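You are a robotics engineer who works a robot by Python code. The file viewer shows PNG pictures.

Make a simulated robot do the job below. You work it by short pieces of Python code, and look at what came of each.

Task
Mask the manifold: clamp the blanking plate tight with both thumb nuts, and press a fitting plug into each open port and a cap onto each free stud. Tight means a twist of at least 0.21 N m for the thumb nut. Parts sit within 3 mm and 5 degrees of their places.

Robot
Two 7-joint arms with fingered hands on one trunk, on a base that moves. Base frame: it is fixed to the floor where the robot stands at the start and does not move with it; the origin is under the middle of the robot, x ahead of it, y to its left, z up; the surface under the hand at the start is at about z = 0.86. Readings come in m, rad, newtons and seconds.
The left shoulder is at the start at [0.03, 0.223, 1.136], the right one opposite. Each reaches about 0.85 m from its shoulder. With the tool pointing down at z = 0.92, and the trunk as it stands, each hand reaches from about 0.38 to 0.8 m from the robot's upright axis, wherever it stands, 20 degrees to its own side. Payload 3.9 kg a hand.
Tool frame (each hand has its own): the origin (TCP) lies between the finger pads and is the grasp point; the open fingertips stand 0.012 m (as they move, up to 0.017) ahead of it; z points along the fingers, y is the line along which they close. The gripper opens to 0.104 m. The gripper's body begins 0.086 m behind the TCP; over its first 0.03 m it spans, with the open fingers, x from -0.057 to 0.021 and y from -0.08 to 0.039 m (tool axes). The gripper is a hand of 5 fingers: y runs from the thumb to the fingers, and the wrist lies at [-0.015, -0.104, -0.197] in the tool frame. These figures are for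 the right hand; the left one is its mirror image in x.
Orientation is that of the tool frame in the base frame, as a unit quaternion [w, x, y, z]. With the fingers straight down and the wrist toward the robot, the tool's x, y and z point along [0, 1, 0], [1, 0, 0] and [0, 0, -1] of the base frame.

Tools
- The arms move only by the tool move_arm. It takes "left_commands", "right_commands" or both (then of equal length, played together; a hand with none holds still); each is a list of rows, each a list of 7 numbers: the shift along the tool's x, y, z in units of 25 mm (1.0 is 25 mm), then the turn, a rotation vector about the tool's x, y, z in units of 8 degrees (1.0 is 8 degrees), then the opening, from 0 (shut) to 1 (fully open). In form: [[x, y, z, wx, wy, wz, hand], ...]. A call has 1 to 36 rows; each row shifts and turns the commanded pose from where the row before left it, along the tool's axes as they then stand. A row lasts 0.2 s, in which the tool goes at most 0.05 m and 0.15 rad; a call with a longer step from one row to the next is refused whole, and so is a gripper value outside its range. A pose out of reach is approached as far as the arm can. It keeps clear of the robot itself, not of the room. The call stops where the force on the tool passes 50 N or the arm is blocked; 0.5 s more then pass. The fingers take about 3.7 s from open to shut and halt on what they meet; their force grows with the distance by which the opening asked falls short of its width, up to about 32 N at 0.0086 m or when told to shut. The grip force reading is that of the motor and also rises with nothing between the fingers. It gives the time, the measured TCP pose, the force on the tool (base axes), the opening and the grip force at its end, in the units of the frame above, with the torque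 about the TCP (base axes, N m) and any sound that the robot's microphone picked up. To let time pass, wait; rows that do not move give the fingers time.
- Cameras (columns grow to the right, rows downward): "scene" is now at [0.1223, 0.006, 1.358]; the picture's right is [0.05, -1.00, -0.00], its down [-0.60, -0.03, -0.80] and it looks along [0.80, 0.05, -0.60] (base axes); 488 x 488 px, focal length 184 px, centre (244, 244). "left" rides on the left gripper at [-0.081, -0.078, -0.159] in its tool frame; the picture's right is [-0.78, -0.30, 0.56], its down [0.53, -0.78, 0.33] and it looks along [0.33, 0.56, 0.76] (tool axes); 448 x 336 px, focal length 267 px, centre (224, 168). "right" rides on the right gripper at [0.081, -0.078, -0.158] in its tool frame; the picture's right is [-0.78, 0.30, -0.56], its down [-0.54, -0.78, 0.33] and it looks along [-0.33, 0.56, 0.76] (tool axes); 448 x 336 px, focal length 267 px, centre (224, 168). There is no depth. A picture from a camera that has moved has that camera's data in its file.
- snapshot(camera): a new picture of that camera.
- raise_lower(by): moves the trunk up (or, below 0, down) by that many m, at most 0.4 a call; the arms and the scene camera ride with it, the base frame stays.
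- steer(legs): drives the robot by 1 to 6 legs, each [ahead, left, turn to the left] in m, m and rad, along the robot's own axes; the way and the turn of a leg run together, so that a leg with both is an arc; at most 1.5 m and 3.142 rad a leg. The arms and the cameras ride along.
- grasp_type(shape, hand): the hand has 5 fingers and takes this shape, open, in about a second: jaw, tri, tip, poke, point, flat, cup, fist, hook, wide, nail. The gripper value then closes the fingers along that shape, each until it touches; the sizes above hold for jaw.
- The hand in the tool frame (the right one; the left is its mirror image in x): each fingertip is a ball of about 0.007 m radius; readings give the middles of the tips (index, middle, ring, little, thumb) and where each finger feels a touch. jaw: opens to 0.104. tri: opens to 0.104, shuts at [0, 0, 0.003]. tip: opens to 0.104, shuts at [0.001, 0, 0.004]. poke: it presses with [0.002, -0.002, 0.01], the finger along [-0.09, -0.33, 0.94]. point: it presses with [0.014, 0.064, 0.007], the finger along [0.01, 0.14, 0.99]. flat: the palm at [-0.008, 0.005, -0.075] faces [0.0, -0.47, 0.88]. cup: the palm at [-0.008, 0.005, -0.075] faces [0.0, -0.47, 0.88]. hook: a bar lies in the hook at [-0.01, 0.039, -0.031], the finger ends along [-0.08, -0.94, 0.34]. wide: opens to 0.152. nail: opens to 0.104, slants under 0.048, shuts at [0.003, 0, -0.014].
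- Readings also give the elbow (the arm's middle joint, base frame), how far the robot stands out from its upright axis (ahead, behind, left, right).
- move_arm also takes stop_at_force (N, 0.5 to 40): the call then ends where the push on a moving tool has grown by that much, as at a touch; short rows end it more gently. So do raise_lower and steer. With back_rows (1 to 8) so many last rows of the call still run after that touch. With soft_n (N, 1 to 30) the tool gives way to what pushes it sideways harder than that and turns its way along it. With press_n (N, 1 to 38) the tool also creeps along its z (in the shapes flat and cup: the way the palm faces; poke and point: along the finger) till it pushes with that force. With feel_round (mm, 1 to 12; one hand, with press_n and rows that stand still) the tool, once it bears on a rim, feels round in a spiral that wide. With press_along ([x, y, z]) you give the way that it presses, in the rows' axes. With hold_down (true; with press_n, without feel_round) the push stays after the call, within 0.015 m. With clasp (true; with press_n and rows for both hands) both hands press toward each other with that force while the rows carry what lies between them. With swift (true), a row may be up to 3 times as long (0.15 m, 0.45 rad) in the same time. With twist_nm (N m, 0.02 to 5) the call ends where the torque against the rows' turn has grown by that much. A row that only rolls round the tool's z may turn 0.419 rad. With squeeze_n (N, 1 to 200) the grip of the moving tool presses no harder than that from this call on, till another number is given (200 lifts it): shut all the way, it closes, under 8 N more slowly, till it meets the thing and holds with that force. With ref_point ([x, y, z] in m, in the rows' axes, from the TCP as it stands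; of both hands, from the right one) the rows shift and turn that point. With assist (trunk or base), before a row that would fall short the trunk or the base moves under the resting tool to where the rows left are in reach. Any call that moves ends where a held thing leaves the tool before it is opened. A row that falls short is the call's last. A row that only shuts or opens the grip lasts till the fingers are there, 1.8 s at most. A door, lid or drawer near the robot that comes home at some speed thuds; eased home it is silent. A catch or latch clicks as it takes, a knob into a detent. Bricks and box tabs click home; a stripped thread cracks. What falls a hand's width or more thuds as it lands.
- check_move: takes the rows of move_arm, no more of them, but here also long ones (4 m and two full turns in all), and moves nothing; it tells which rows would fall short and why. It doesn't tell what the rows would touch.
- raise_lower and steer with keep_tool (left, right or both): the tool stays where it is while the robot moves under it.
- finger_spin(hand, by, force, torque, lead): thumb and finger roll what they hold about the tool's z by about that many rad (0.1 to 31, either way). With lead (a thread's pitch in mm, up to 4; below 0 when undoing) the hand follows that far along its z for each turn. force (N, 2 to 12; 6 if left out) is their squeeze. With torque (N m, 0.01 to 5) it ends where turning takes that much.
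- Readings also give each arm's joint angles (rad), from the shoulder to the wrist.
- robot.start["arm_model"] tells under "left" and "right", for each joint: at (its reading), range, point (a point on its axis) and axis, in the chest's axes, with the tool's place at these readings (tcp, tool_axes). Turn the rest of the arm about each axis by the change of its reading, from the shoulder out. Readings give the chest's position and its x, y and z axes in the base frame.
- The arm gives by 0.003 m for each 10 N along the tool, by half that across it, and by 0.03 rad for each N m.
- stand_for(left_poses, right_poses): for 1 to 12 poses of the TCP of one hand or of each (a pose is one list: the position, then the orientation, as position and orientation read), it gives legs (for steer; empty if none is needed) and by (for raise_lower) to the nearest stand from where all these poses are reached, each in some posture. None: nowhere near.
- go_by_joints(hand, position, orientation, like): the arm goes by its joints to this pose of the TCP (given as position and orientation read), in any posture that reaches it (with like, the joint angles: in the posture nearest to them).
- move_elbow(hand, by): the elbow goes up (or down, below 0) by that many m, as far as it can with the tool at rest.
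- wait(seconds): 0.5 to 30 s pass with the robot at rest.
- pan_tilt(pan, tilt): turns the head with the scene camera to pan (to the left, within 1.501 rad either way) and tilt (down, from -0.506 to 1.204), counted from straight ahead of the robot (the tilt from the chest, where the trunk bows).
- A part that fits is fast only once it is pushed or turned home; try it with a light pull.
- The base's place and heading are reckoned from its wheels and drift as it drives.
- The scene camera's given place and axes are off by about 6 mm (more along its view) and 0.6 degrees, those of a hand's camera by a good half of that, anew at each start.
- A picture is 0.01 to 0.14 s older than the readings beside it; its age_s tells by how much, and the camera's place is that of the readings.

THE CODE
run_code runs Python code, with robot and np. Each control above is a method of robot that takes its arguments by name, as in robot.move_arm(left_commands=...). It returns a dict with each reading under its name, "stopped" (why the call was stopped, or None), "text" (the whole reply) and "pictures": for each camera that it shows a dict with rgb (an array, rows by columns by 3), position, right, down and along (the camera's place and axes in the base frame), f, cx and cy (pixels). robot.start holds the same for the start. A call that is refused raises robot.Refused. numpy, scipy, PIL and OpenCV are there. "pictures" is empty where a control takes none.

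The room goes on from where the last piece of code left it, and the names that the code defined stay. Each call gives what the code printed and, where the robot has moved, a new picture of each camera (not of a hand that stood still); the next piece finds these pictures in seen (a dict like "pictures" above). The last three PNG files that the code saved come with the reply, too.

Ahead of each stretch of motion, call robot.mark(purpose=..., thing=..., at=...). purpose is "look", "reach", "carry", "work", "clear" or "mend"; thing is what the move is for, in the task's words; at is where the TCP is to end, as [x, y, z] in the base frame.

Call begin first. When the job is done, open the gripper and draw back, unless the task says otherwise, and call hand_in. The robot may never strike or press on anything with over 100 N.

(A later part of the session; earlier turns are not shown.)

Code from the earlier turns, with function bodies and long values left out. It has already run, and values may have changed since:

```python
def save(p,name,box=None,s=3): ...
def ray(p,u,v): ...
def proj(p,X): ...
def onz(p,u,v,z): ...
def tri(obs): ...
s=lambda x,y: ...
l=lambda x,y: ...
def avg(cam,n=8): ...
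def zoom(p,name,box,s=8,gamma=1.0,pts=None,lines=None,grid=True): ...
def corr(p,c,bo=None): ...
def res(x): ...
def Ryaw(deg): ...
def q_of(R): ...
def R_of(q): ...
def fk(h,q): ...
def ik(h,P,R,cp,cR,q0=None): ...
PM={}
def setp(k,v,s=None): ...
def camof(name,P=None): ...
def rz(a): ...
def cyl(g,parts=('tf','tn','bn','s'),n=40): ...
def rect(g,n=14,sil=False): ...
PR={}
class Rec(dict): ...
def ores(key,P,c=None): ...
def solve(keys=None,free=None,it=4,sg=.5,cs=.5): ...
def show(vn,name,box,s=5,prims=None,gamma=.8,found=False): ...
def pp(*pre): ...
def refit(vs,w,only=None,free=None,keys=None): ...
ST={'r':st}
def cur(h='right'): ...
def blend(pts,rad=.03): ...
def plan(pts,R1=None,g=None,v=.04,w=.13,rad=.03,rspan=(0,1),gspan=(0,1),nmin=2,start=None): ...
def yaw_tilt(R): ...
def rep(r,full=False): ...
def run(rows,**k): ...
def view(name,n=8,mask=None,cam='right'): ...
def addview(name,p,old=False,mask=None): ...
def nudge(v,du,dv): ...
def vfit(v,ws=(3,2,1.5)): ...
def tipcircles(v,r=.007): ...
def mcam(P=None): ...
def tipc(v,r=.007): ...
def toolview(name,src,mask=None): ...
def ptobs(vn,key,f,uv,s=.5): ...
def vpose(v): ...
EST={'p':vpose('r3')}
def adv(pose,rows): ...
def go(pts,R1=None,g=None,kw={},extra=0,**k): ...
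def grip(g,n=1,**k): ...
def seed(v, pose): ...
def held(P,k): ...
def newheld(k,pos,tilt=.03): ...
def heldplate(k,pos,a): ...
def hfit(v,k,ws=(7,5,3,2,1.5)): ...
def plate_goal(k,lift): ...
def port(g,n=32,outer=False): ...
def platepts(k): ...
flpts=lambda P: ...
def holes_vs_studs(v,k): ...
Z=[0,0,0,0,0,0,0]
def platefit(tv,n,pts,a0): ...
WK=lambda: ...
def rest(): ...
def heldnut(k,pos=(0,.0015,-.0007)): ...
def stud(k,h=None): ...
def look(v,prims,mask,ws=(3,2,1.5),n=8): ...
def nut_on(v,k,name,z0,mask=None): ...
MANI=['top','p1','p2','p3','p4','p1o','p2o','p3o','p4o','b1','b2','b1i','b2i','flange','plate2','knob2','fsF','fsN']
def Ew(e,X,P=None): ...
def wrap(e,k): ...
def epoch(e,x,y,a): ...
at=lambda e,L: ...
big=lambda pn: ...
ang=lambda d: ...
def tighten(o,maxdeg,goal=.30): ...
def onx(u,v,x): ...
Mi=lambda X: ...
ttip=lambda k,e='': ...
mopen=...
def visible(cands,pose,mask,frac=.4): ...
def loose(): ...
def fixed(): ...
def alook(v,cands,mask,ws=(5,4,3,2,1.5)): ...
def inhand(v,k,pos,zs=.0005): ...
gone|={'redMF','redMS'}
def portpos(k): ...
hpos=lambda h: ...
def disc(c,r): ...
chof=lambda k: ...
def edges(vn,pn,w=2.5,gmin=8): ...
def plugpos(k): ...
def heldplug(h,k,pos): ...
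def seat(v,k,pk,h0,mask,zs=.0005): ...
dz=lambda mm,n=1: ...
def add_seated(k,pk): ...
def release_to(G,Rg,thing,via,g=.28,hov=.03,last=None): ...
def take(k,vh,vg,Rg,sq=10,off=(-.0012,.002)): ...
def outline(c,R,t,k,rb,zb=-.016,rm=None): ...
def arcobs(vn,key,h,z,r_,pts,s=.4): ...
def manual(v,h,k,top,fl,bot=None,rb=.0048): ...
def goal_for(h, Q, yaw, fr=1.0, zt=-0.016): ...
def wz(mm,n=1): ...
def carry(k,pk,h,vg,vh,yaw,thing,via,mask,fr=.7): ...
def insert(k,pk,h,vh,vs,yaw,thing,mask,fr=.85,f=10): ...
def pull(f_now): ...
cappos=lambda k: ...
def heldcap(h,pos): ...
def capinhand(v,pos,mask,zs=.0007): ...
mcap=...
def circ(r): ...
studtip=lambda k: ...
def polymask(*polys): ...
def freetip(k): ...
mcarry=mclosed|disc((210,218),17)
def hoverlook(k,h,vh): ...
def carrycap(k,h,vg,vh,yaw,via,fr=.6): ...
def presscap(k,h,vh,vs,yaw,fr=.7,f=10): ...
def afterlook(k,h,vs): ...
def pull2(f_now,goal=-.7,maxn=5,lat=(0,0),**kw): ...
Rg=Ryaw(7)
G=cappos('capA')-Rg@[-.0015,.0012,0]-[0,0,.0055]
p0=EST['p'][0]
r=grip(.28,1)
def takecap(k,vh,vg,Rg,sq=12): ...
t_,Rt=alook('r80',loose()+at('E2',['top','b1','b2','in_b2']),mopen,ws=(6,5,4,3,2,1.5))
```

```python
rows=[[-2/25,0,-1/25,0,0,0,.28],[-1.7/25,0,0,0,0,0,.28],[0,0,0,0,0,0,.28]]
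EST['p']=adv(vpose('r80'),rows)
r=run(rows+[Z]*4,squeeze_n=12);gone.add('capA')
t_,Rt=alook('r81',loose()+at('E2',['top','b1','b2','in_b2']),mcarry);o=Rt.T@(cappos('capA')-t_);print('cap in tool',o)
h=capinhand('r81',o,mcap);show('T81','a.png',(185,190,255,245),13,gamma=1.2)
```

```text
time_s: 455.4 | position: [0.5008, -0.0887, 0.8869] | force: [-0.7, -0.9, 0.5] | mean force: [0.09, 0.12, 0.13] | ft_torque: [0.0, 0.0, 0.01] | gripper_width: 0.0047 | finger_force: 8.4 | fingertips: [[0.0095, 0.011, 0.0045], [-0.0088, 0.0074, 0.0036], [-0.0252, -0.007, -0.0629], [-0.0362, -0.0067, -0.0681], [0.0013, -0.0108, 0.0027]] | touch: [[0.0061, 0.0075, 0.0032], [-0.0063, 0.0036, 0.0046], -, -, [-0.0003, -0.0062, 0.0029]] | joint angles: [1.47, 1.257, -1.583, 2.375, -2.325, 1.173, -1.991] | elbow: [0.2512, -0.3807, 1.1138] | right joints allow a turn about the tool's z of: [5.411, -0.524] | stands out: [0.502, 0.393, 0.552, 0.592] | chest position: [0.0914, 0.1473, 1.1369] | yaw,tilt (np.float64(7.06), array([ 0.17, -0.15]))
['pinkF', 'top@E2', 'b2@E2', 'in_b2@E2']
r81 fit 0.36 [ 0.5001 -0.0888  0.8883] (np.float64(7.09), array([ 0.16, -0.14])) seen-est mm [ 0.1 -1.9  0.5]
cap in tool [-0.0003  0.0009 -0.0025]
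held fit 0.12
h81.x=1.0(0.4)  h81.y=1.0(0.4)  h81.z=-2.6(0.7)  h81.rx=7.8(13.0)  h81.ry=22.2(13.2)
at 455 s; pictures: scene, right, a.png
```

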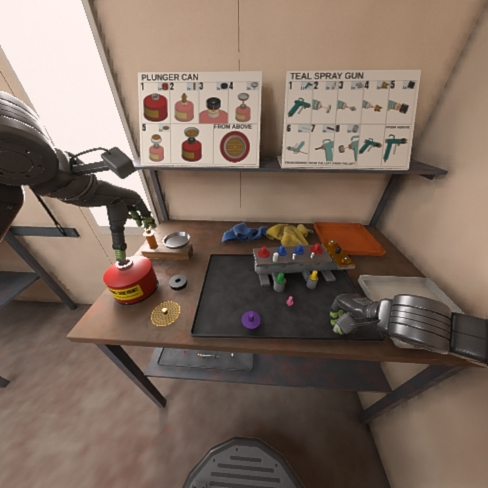

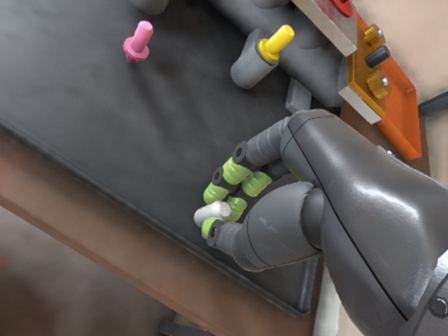

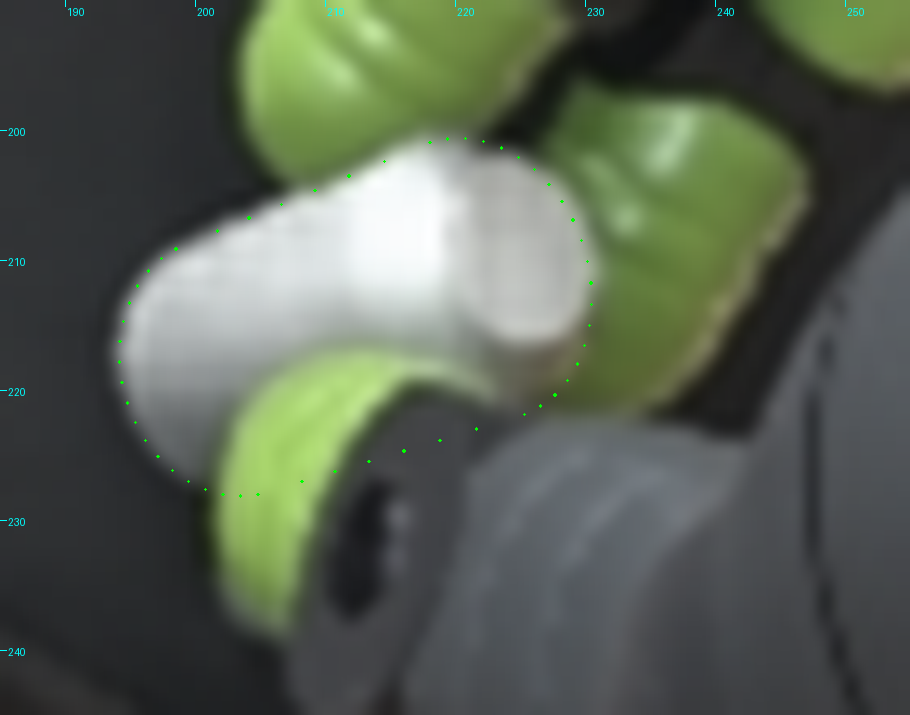

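```python
h2=carrycap('t2',h,'r81','r82',9,lambda p0,B:[p0+[0,0,.07],np.array([.60,-.032,1.03]),B+[0,0,.04]])
```

```text
time_s: 459.0 | position: [0.6849, 0.0144, 1.0144] | force: [-0.3, -0.4, 0.3] | ft_torque: [-0.01, 0.01, 0.03] | gripper_width: 0.0048 | finger_force: 8.6 | fingertips: [[0.0092, 0.0106, 0.0032], [-0.0081, 0.0066, 0.0051], [-0.0247, -0.0035, -0.0659], [-0.0366, -0.0051, -0.0711], [-0.0013, -0.0122, 0.0027]] | touch: [[0.0048, 0.0059, 0.0033], [-0.0042, 0.0041, 0.0036], -, -, [-0.0001, -0.0057, 0.0036]] | joint angles: [1.717, 0.646, -1.44, 1.635, -1.998, 1.318, -2.272] | elbow: [0.4042, -0.2548, 1.1578] | right joints allow a turn about the tool's z of: [2.094, -0.524] | stands out: [0.635, 0.392, 0.553, 0.474] | chest position: [0.0919, 0.1492, 1.1376] | yaw,tilt (np.float64(8.6), array([ 0.55, -0.77]))
  est [0.6847 0.0142 1.0162] read-est mm [ 0.2  0.2 -1.8]
['top@E2', 'b1@E2', 'b2@E2', 'plate2@E2', 'nutN@E2', 'in_b2@E2', 'in_b1@E2', 'in_p1@E2', 'in_p2@E2']
r82 fit 0.25 [0.6848 0.0141 1.0147] (np.float64(8.67), array([ 0.46, -0.64])) seen-est mm [ 0.1 -0.1 -1.5]
stud in tool [0.0018 0.0006 0.0335]
held fit 0.25
h82.x=0.9(0.4)  h82.y=0.7(0.4)  h82.z=-2.9(0.7)  h82.rx=18.1(13.5)  h82.ry=49.0(13.7)
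mouth-stud mm [-0.5  0.3 10.9] tilt [ 1. -2.]
at 459 s; pictures: scene, right, a.png, b.png, c.png
```

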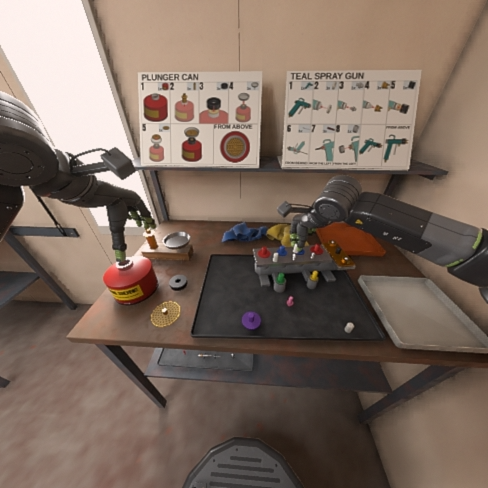

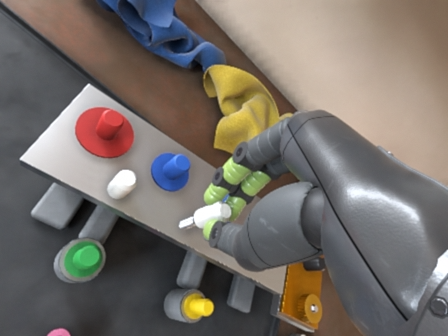

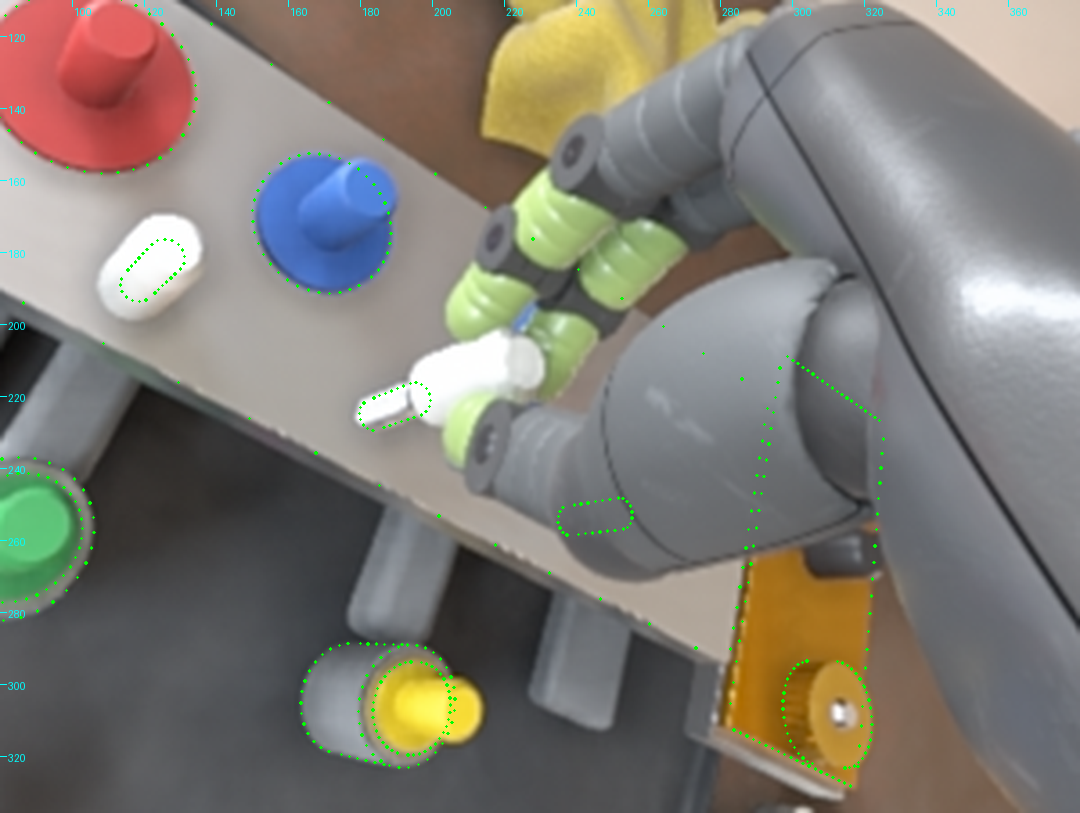

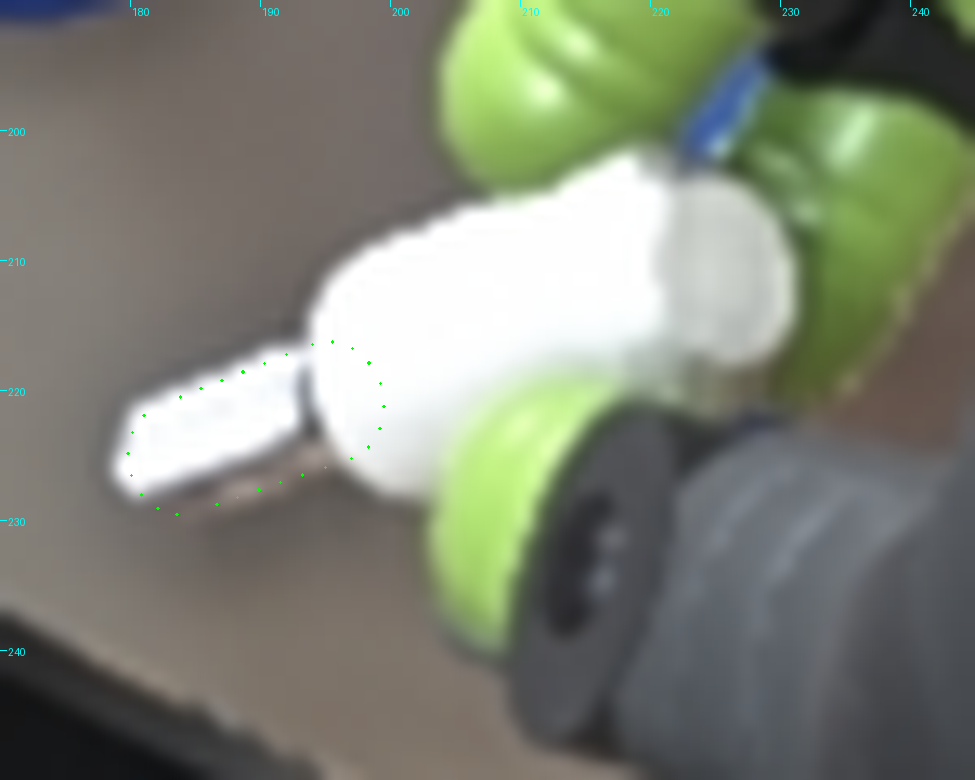

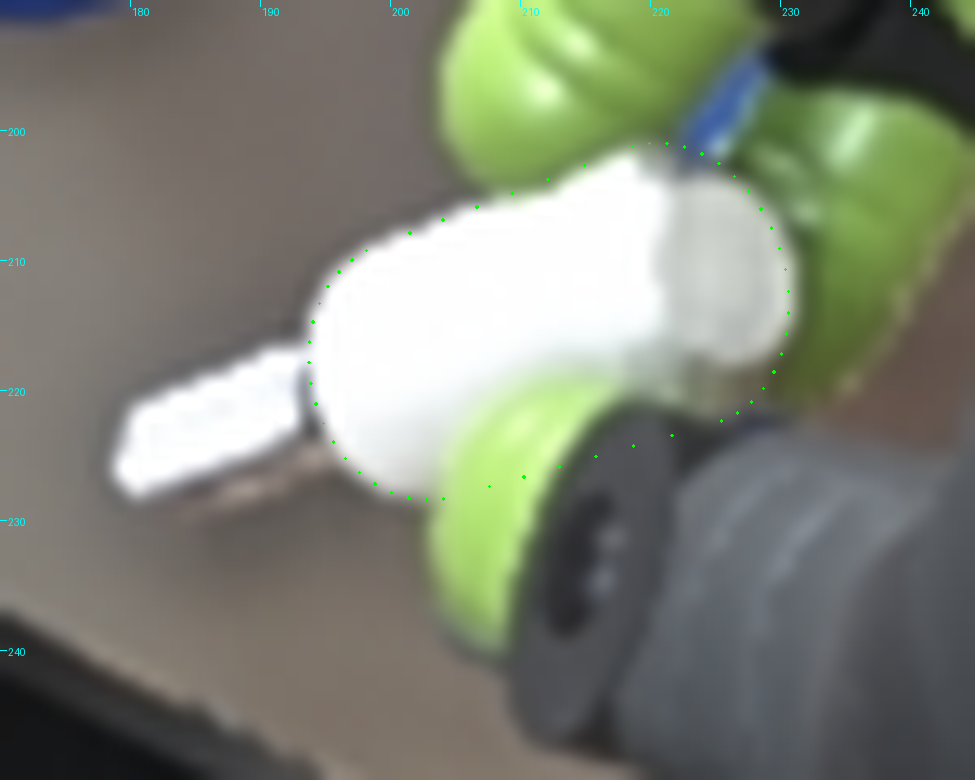

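```python
def presscap(k,h,vh,vs,Rq=None,f=14):
    EST['p']=vpose(vh);Rq=EST['p'][1] if Rq is None else Rq
    Q=freetip(k)+[.0003,.0004,0];B=Q-Rq@(held(PM,h)[0]@[0,0,-PM['cap.h']]+hpos(h))
    robot.mark(purpose='work',thing='white cap',at=[float(x) for x in B-[0,0,.024]])
    rows=plan([B+[0,0,.004],B-[0,0,.011]],Rq,0,start=EST['p'],v=.0028,rad=.003,rspan=(0,.4))
    r=run(rows,stop_at_force=4.5,squeeze_n=15)
    if not r['stopped']:
        EST['p']=adv(EST['p'],rows);r=run(plan([B-[0,0,.037]],Rq,0,start=EST['p'],v=.0028)+[Z]*2,stop_at_force=f)
    afterlook(k,h,vs);return r
r=presscap('t2',h2,'r82','r83')
```

```text
time_s: 461.3 | position: [0.6851, 0.014, 0.9914] | force: [0.0, -0.4, -0.6] | ft_torque: [0.0, -0.04, 0.0] | gripper_width: 0.0041 | finger_force: 9.8 | fingertips: [[0.0085, 0.0097, 0.0045], [-0.008, 0.0064, 0.0036], [-0.0247, -0.0035, -0.0659], [-0.0366, -0.0051, -0.0711], [0.0, -0.0104, 0.0026]] | touch: [[0.0055, 0.0075, 0.0045], [-0.0051, 0.004, 0.004], -, -, [0.0006, -0.0059, 0.0025]] | joint angles: [1.682, 0.651, -1.456, 1.646, -2.032, 1.286, -2.255] | elbow: [0.4012, -0.2567, 1.1491] | right joints allow a turn about the tool's z of: [2.094, -0.524] | stands out: [0.635, 0.392, 0.553, 0.475] | chest position: [0.0919, 0.1492, 1.1376] | yaw,tilt (np.float64(8.6), array([ 0.46, -0.7 ]))
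time_s: 464.4 | position: [0.6865, 0.0138, 0.9783] | force: [-3.3, 0.4, 2.5] | ft_torque: [0.01, 0.0, -0.03] | gripper_width: 0.0039 | finger_force: 14.6 | fingertips: [[0.009, 0.0086, 0.0032], [-0.0102, 0.0034, 0.0025], [-0.0247, -0.0035, -0.0659], [-0.0366, -0.0051, -0.0711], [0.0001, -0.0117, 0.0031]] | touch: [[0.0062, 0.0046, 0.0036], [-0.0064, 0.0024, 0.0029], -, -, [-0.0001, -0.0067, 0.0032]] | joint angles: [1.656, 0.656, -1.466, 1.656, -2.066, 1.258, -2.239] | elbow: [0.4041, -0.2571, 1.1405] | right joints allow a turn about the tool's z of: [2.269, -0.524] | stands out: [0.634, 0.393, 0.553, 0.476] | chest position: [0.091, 0.1489, 1.1377] | heard: snap | stopped in row 13 (right hand): the force on the tool changed by as much as was asked; the commanded pose now lies on the row's line, as far along as the tool got | yaw,tilt (np.float64(8.77), array([ 1.11, -0.65]))
['top@E2', 'b1@E2', 'b2@E2', 'plate2@E2', 'nutN@E2', 'in_b2@E2', 'in_b1@E2', 'in_p1@E2', 'in_p2@E2']
r83 fit 0.26 [0.6856 0.0143 0.9792] (np.float64(8.83), array([ 1.04, -0.43])) seen-est mm [-0.9  0.5  0.9]
stud in tool [ 0.0018  0.0002 -0.002 ]
held fit 0.13
h83.x=0.5(0.8)  h83.y=0.7(0.8)  h83.z=-3.5(1.4)  h83.rx=3.9(15.4)  h83.ry=10.7(15.3)
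mouth-stud mm [  1.   -1.1 -24.1]
at 464 s; pictures: scene, right, b.png
```

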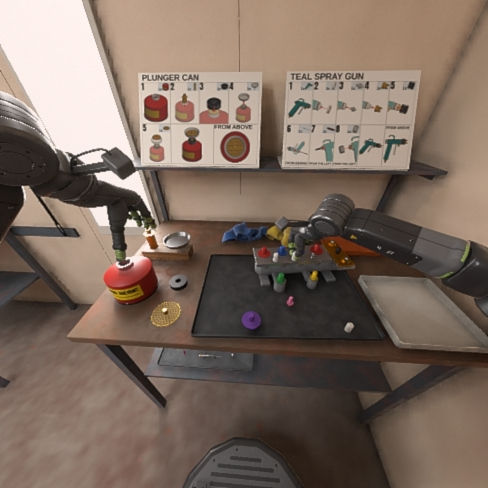

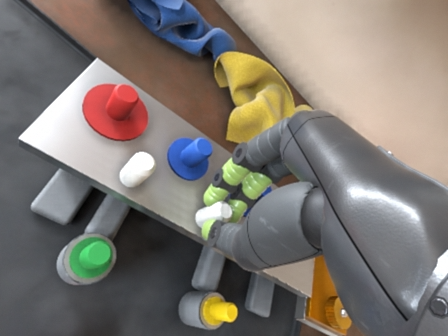

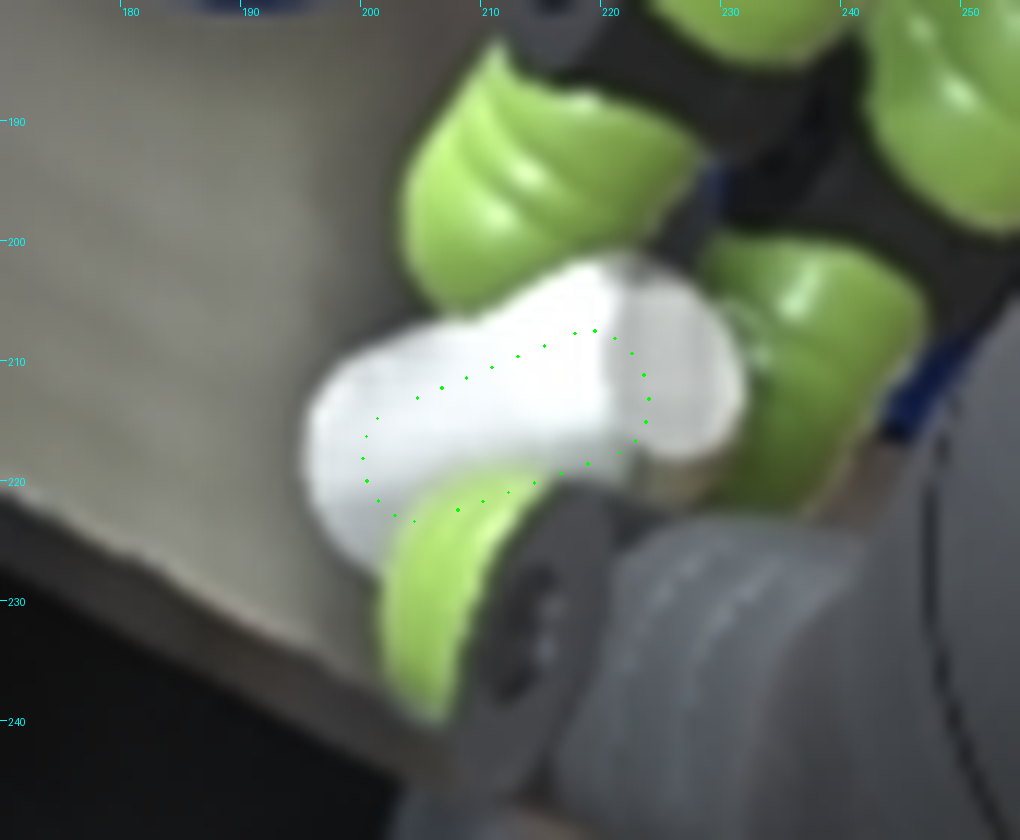

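```python
def pull3(f_now,goal=-.9,maxn=6,lat=(0,0)):
    f=f_now
    for i in range(maxn):
        mm=float(max(.7,(f+2.8)/3.3 if f<4 else f*.65));n=max(1,int(mm/1.5));d=cur()[1].T@np.r_[np.array(lat)*(i==0),mm]/25/n
        r=robot.move_arm(right_commands=[[*map(float,d),0,0,0,0]]*n+[Z]*2);ST['r']=r;f=r['right_mean force'][2]
        print('up',round(mm,1),'F',np.round(r['right_mean force'],2),'z',r['right_position'][2],r.get('heard'))
        if r.get('heard') or f<goal: break
    return f,r.get('heard')
pull3(2.8,lat=(-.6,0))
```

```text
up 1.7 F [-3.39  1.11  1.57] z 0.9784 None
up 1.3 F [-3.49  0.17 -0.01] z 0.9788 None
up 0.8 F [-3.92  0.78 -2.14] z 0.9784 None
at 467 s; pictures: scene
```

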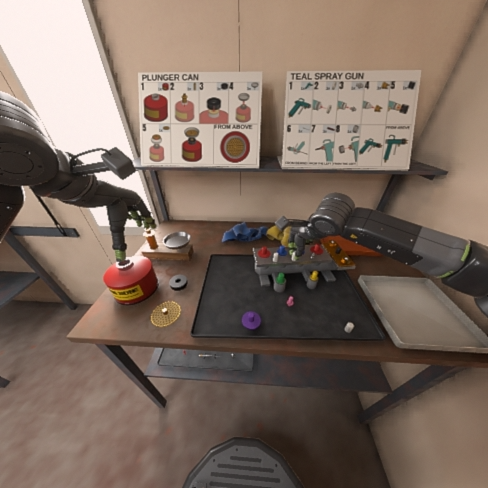

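```python
def add_cap(k):
    n='on_'+k;setp(n+'.dx',0,.001);setp(n+'.dy',0,.001);setp(n+'.dz',0,.003)
    PR[n]=cyl(lambda P:(P[k+'.x']+P[n+'.dx'],P[k+'.y']+P[n+'.dy'],P['m.z']+P[n+'.dz'],P['m.z']+P[n+'.dz']+P['cap.h'],P['cap.r']),('tf','bn','s'),40);MANI.append(n);wrap('E2',n)
add_cap('t1');add_cap('t2')
Rg=Ryaw(5);G=cappos('capB')-Rg@[-.001,.001,0]-[0,0,.002]
EST['p']=(vpose('r83')[0]+[.001,0,.001],cur()[1]);p0=EST['p'][0]
robot.mark(purpose='clear',thing='white cap',at=[float(x) for x in p0]);r=grip(.26,1)
if not r.get('heard'):
    robot.mark(purpose='reach',thing='white cap',at=[float(x) for x in G])
    go([p0+[0,0,.055],np.r_[G[:2],.985],G+[0,0,.028]],Rg,.26,rad=.04,rspan=(.15,.85),v=.03,extra=1)
    t_,Rt=alook('r84',loose()+fixed()+at('E2',['in_b1','in_b2']),mopen)
    print('cap in tool',Rt.T@(cappos('capB')-t_))
    show('r84','a.png',(0,0,448,336),2.5)
```

```text
time_s: 468.7 | position: [0.6857, 0.0146, 0.9782] | force: [0.4, 0.5, 0.0] | mean force: [-0.36, -0.32, 0.08] | ft_torque: [-0.03, 0.02, -0.01] | gripper_width: 0.0268 | finger_force: 0.1 | fingertips: [[0.009, 0.0204, 0.0042], [-0.0078, 0.0206, 0.0046], [-0.0251, -0.0063, -0.0563], [-0.0354, -0.0083, -0.0632], [-0.0001, -0.022, 0.0035]] | joint angles: [1.658, 0.654, -1.466, 1.655, -2.061, 1.265, -2.241] | elbow: [0.4031, -0.2556, 1.143] | right joints allow a turn about the tool's z of: [2.269, -0.524] | stands out: [0.647, 0.392, 0.553, 0.475] | chest position: [0.0919, 0.1491, 1.1354] | yaw,tilt (np.float64(8.76), array([ 0.71, -0.76]))
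time_s: 472.5 | position: [0.5036, -0.117, 0.9159] | force: [0.2, -0.5, 0.7] | ft_torque: [0.02, -0.01, -0.01] | gripper_width: 0.0267 | finger_force: 0.0 | fingertips: [[0.009, 0.0204, 0.0042], [-0.0078, 0.0206, 0.0046], [-0.0245, -0.0068, -0.0558], [-0.0369, -0.0096, -0.0615], [-0.0001, -0.022, 0.0035]] | joint angles: [1.468, 1.337, -1.471, 2.358, -2.199, 1.187, -2.087] | elbow: [0.2255, -0.3879, 1.1192] | right joints allow a turn about the tool's z of: [5.411, -0.524] | stands out: [0.502, 0.393, 0.552, 0.604] | chest position: [0.0912, 0.1476, 1.1378] | yaw,tilt (np.float64(4.87), array([0.15, 0.33]))
  est [ 0.5027 -0.1173  0.9168] read-est mm [ 0.9  0.3 -0.9]
['pinkF', 'capB', 'top@E2', 'b2@E2', 'plate2@E2', 'knob2@E2', 'nutF@E2', 'nutN@E2', 'in_b2@E2']
r84 fit 0.24 [ 0.5032 -0.116   0.9158] (np.float64(4.84), array([0.11, 0.15])) seen-est mm [ 0.5  1.3 -1. ]
cap in tool [-0.0023  0.0004  0.025 ]
at 473 s; pictures: scene, right, a.png
```

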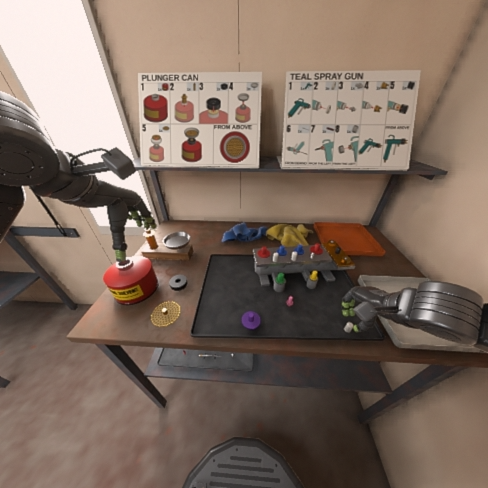

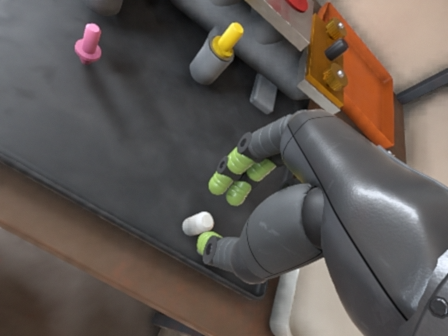

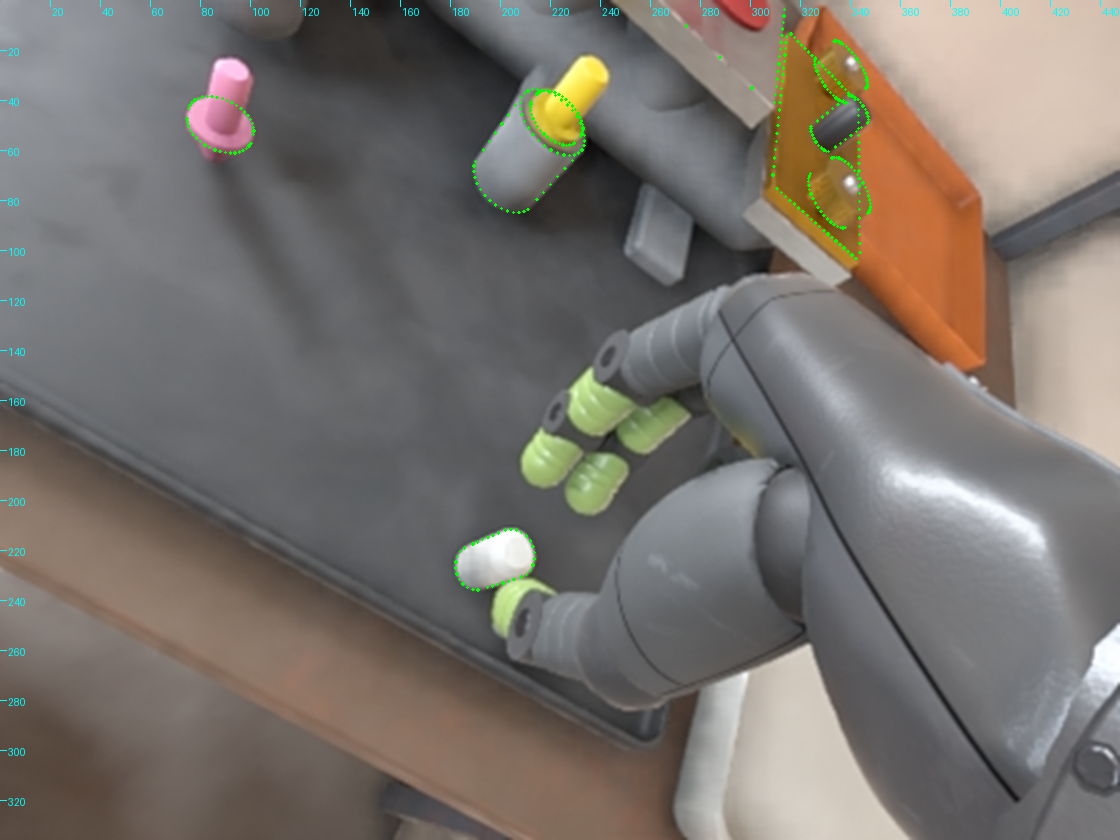

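```python
solve(WK());EST['p']=vpose('r84');G=cappos('capB')-Rg@[-.0005,.0008,0]-[0,0,.0025]
go([G+[0,0,.018],G],Rg,v=.005,kw=dict(stop_at_force=4))
d=cur()[0]-G
if not ST['r']['stopped'] and np.hypot(*d[:2])<.0035 and d[2]<.002:
    grip(0,4,squeeze_n=12);gone.add('capB')
    t_,Rt=alook('r85',loose()+fixed()+at('E2',['in_b2']),mcarry);o=Rt.T@(cappos('capB')-t_);print('cap in tool',o)
    h=capinhand('r85',o,mcap);show('T85','a.png',(185,190,255,245),13,gamma=1.2)
```

```text
time_s: 474.4 | position: [0.5034, -0.1185, 0.8904] | force: [-0.4, 0.0, 0.1] | ft_torque: [-0.03, -0.01, -0.01] | gripper_width: 0.0267 | finger_force: 0.0 | fingertips: [[0.009, 0.0204, 0.0042], [-0.0078, 0.0206, 0.0046], [-0.0245, -0.0068, -0.0558], [-0.0369, -0.0096, -0.0615], [-0.0001, -0.022, 0.0035]] | joint angles: [1.407, 1.339, -1.503, 2.347, -2.279, 1.131, -2.068] | elbow: [0.224, -0.386, 1.1137] | right joints allow a turn about the tool's z of: [5.411, -0.524] | stands out: [0.502, 0.393, 0.552, 0.604] | chest position: [0.0912, 0.1476, 1.1378] | yaw,tilt (np.float64(5.27), array([-0.01,  0.16]))
  est [ 0.503  -0.1176  0.8884] read-est mm [ 0.4 -0.9  2. ]
time_s: 476.3 | position: [0.5036, -0.1187, 0.8906] | force: [-0.3, 0.2, 0.2] | mean force: [-0.17, 0.07, 0.18] | ft_torque: [-0.03, -0.02, 0.05] | gripper_width: 0.0066 | finger_force: 8.4 | fingertips: [[0.0088, 0.0126, 0.0037], [-0.0091, 0.0109, 0.0041], [-0.0243, -0.0082, -0.0617], [-0.0352, -0.0064, -0.0689], [0.0002, -0.0097, 0.0029]] | touch: [[0.0057, 0.0073, 0.0041], [-0.0055, 0.0083, 0.0033], -, -, [-0.0004, -0.0046, 0.0025]] | joint angles: [1.407, 1.339, -1.501, 2.347, -2.279, 1.133, -2.068] | elbow: [0.224, -0.386, 1.1137] | right joints allow a turn about the tool's z of: [5.411, -0.524] | stands out: [0.502, 0.393, 0.552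, 0.604] | chest position: [0.0913, 0.1476, 1.1378] | yaw,tilt (np.float64(5.27), array([-0.01,  0.16]))
['pinkF', 'top@E2', 'b2@E2', 'plate2@E2', 'knob2@E2', 'nutF@E2', 'nutN@E2', 'in_b2@E2']
r85 fit 0.25 [ 0.5027 -0.1179  0.8911] (np.float64(5.26), array([0.04, 0.3 ])) seen-est mm [-0.3 -0.3  2.7]
cap in tool [-0.0002  0.0011  0.0002]
held fit 0.11
h85.x=0.1(0.4)  h85.y=2.3(0.4)  h85.z=0.2(0.7)  h85.rx=-12.5(13.1)  h85.ry=-1.0(12.8)
at 476 s; pictures: scene, right, a.png
```

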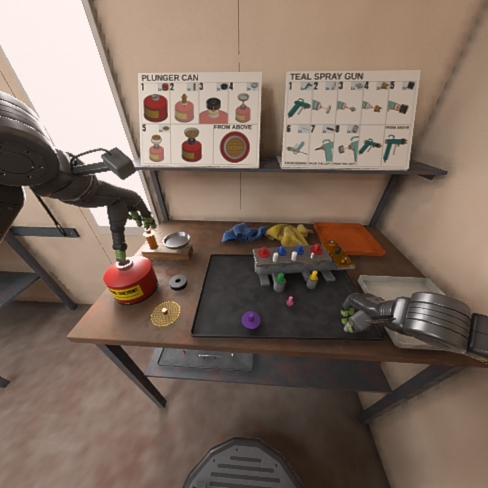

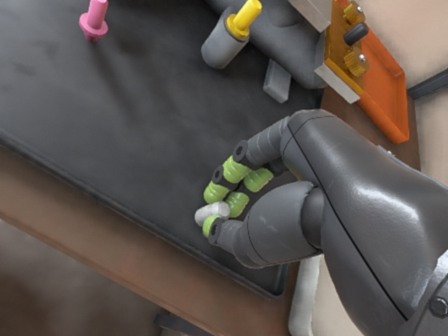

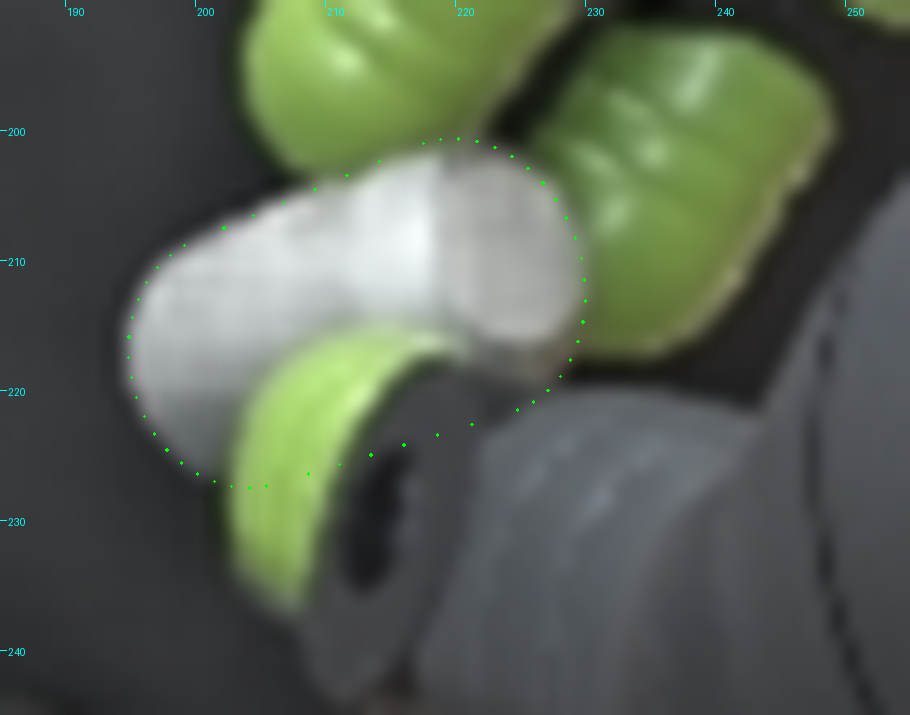

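```python
h2=carrycap('t3',h,'r85','r86',9,lambda p0,B:[p0+[0,0,.07],np.array([.60,-.082,1.03]),B+[0,0,.04]])
```

```text
time_s: 479.8 | position: [0.6946, -0.0466, 1.0164] | force: [0.2, 0.3, 0.1] | ft_torque: [-0.03, 0.02, -0.02] | gripper_width: 0.0056 | finger_force: 8.4 | fingertips: [[0.0087, 0.0113, 0.0039], [-0.0091, 0.0109, 0.0041], [-0.0249, -0.0052, -0.066], [-0.0372, -0.0062, -0.0698], [-0.0005, -0.0093, 0.0028]] | touch: [[0.0047, 0.0071, 0.0037], [-0.0059, 0.0065, 0.0035], -, -, [0.0001, -0.0045, 0.0037]] | joint angles: [1.709, 0.761, -1.419, 1.6, -1.937, 1.276, -2.423] | elbow: [0.3818, -0.2869, 1.1559] | right joints allow a turn about the tool's z of: [2.269, -0.349] | stands out: [0.647, 0.392, 0.553, 0.506] | chest position: [0.0914, 0.1485, 1.1372] | yaw,tilt (np.float64(8.76), array([-0.12, -0.5 ]))
  est [ 0.6933 -0.0462  1.019 ] read-est mm [ 1.3 -0.4 -2.6]
['top@E2', 'b1@E2', 'b2@E2', 'plate2@E2', 'nutN@E2', 'in_b2@E2', 'in_p3@E2', 'in_b1@E2', 'in_p1@E2', 'in_p2@E2']
r86 fit 0.38 [ 0.6939 -0.047   1.0162] (np.float64(8.65), array([-0.1 , -0.39])) seen-est mm [ 0.6 -0.8 -2.8]
stud in tool [0.0011 0.0021 0.0349]
held fit 0.11
h86.x=-0.3(0.4)  h86.y=1.7(0.5)  h86.z=0.4(0.7)  h86.rx=-15.7(14.3)  h86.ry=-19.5(11.9)
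mouth-stud mm [ 0.4 -1.9  9.1] tilt [-1.   1.4]
at 480 s; pictures: scene, right, a.png, b.png, c.png
```

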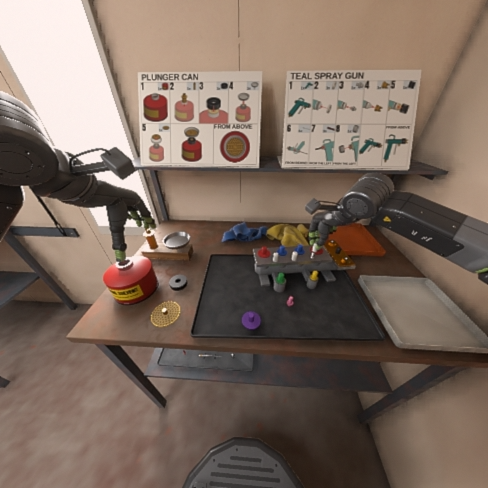

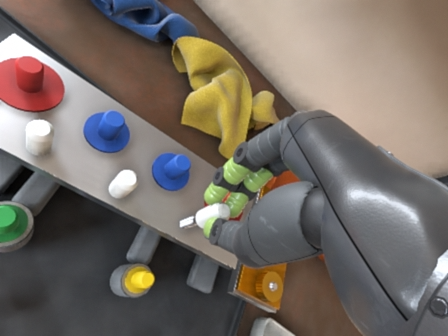

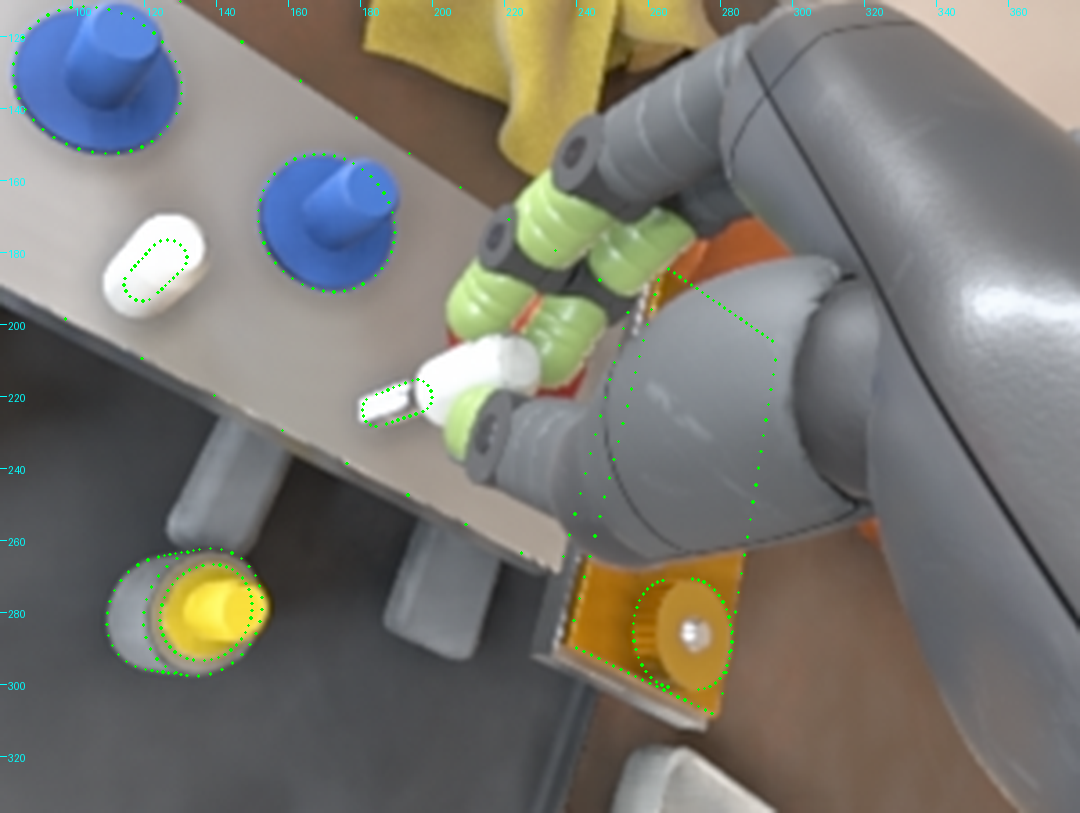

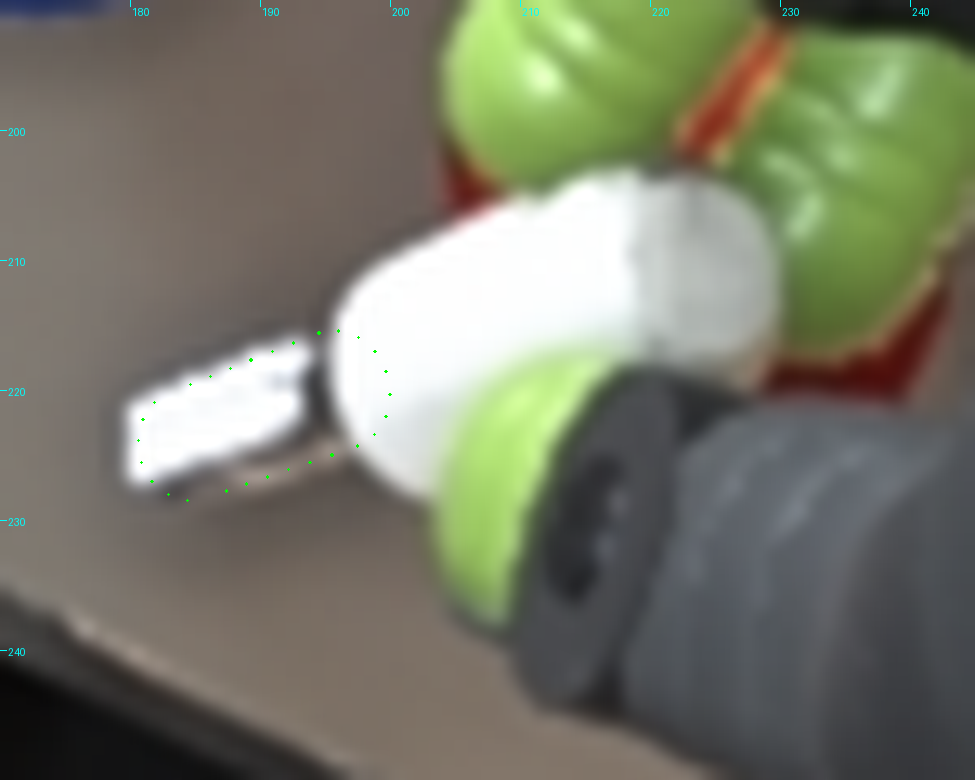

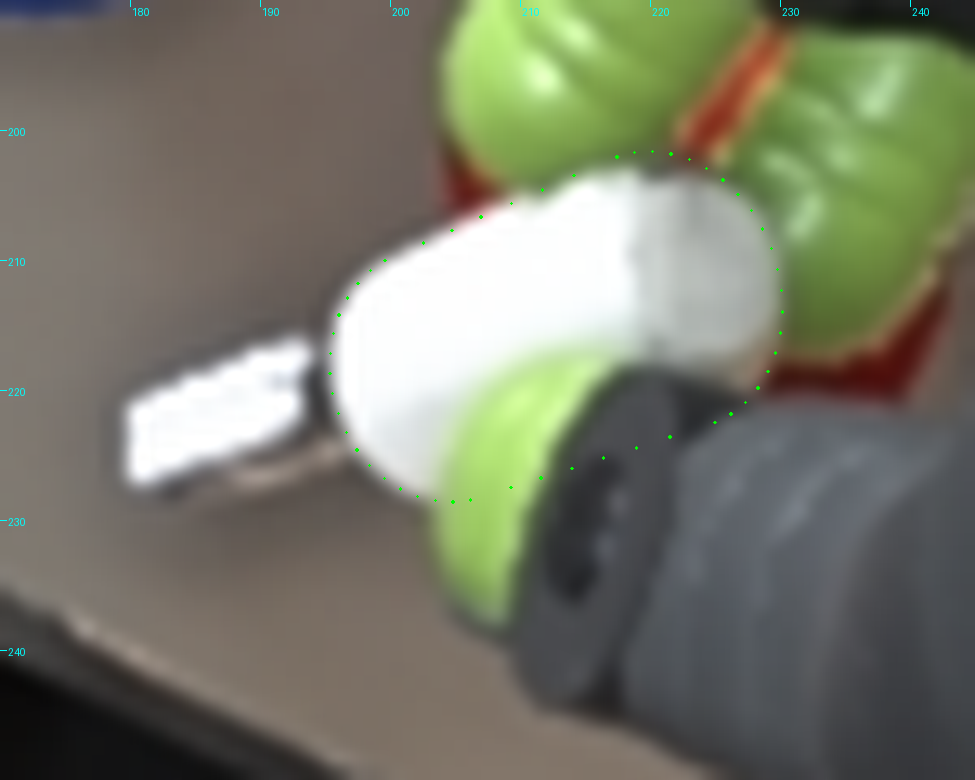

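```python
k,h,vh,vs='t3',h2,'r86','r87'
EST['p']=vpose(vh);Rq=EST['p'][1]
Q=freetip(k)+[.0002,.0,0];B=Q-Rq@(held(PM,h)[0]@[0,0,-PM['cap.h']]+hpos(h))
robot.mark(purpose='work',thing='white cap',at=[float(x) for x in B-[0,0,.024]])
rows=plan([B+[0,0,.004],B-[0,0,.011]],Rq,0,start=EST['p'],v=.0026,rad=.003)
r=run(rows,stop_at_force=4.5)
if not r['stopped']:
    EST['p']=adv(EST['p'],rows);r=run(plan([B-[0,0,.038]],Rq,0,start=EST['p'],v=.0028)+[Z]*2,stop_at_force=14,squeeze_n=15)
afterlook(k,h,vs)
```

```text
time_s: 482.2 | position: [0.6921, -0.0456, 0.9958] | force: [0.7, -0.1, -0.6] | ft_torque: [0.0, -0.01, 0.0] | gripper_width: 0.0061 | finger_force: 8.4 | fingertips: [[0.0075, 0.0106, 0.0029], [-0.0091, 0.0109, 0.0041], [-0.0249, -0.0052, -0.066], [-0.0372, -0.0062, -0.0698], [-0.0009, -0.0112, 0.003]] | touch: [[0.0043, 0.0074, 0.0031], [-0.0057, 0.0069, 0.0039], -, -, [-0.0011, -0.0055, 0.0033]] | joint angles: [1.676, 0.77, -1.431, 1.623, -1.97, 1.248, -2.4] | elbow: [0.3781, -0.2858, 1.144] | right joints allow a turn about the tool's z of: [2.269, -0.349] | stands out: [0.646, 0.392, 0.553, 0.508] | chest position: [0.0915, 0.1485, 1.1372] | yaw,tilt (np.float64(8.76), array([-0.12, -0.5 ]))
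time_s: 485.1 | position: [0.6923, -0.0452, 0.9815] | force: [1.2, -1.3, 3.1] | ft_torque: [-0.01, -0.03, -0.04] | gripper_width: 0.0052 | finger_force: 14.4 | fingertips: [[0.0077, 0.0101, 0.0023], [-0.0093, 0.0104, 0.0035], [-0.0249, -0.0052, -0.066], [-0.0372, -0.0062, -0.0698], [0.0001, -0.0103, 0.0034]] | touch: [[0.0056, 0.007, 0.0029], [-0.0057, 0.0079, 0.0062], -, -, [-0.0012, -0.004, 0.002]] | joint angles: [1.648, 0.77, -1.44, 1.623, -1.991, 1.223, -2.388] | elbow: [0.3819, -0.2879, 1.1396] | right joints allow a turn about the tool's z of: [2.269, -0.349] | stands out: [0.646, 0.392, 0.552, 0.508] | chest position: [0.0911, 0.1483, 1.1371] | heard: snap | stopped in row 12 (right hand): the force on the tool changed by as much as was asked; the commanded pose now lies on the row's line, as far along as the tool got | yaw,tilt (np.float64(8.6), array([-0.05, -0.41]))
['top@E2', 'b1@E2', 'b2@E2', 'plate2@E2', 'nutN@E2', 'in_b2@E2', 'in_p3@E2', 'in_b1@E2', 'in_p1@E2', 'in_p2@E2']
r87 fit 0.36 [ 0.6932 -0.0455  0.9817] (np.float64(8.52), array([-0.03, -0.29])) seen-est mm [ 0.9 -0.3  0.2]
stud in tool [-0.0001  0.0024  0.0004]
held fit 0.13
h87.x=-2.0(0.8)  h87.y=2.7(0.9)  h87.z=0.4(1.4)  h87.rx=-31.2(15.5)  h87.ry=14.4(15.2)
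mouth-stud mm [  1.2  -1.5 -25.4]
at 485 s; pictures: scene, right, b.png
```

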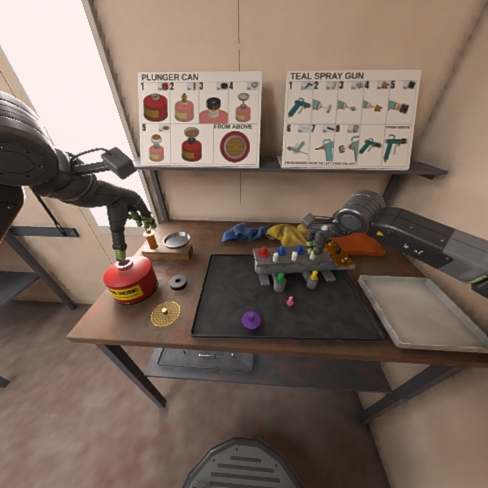

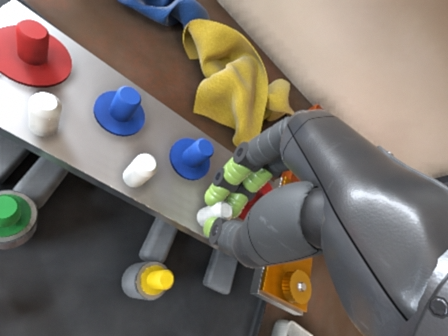

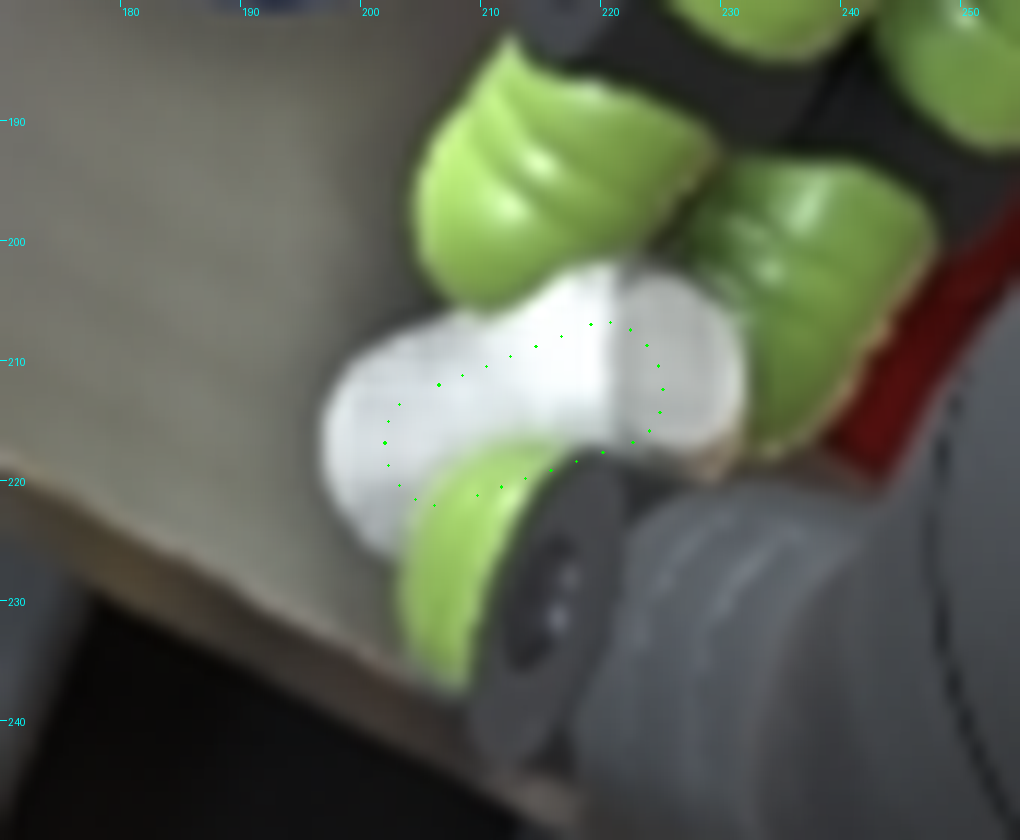

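```python
pull3(3.1)
```

```text
up 1.8 F [ 1.4  -0.66 -1.84] z 0.982 None
at 486 s; pictures: scene
```

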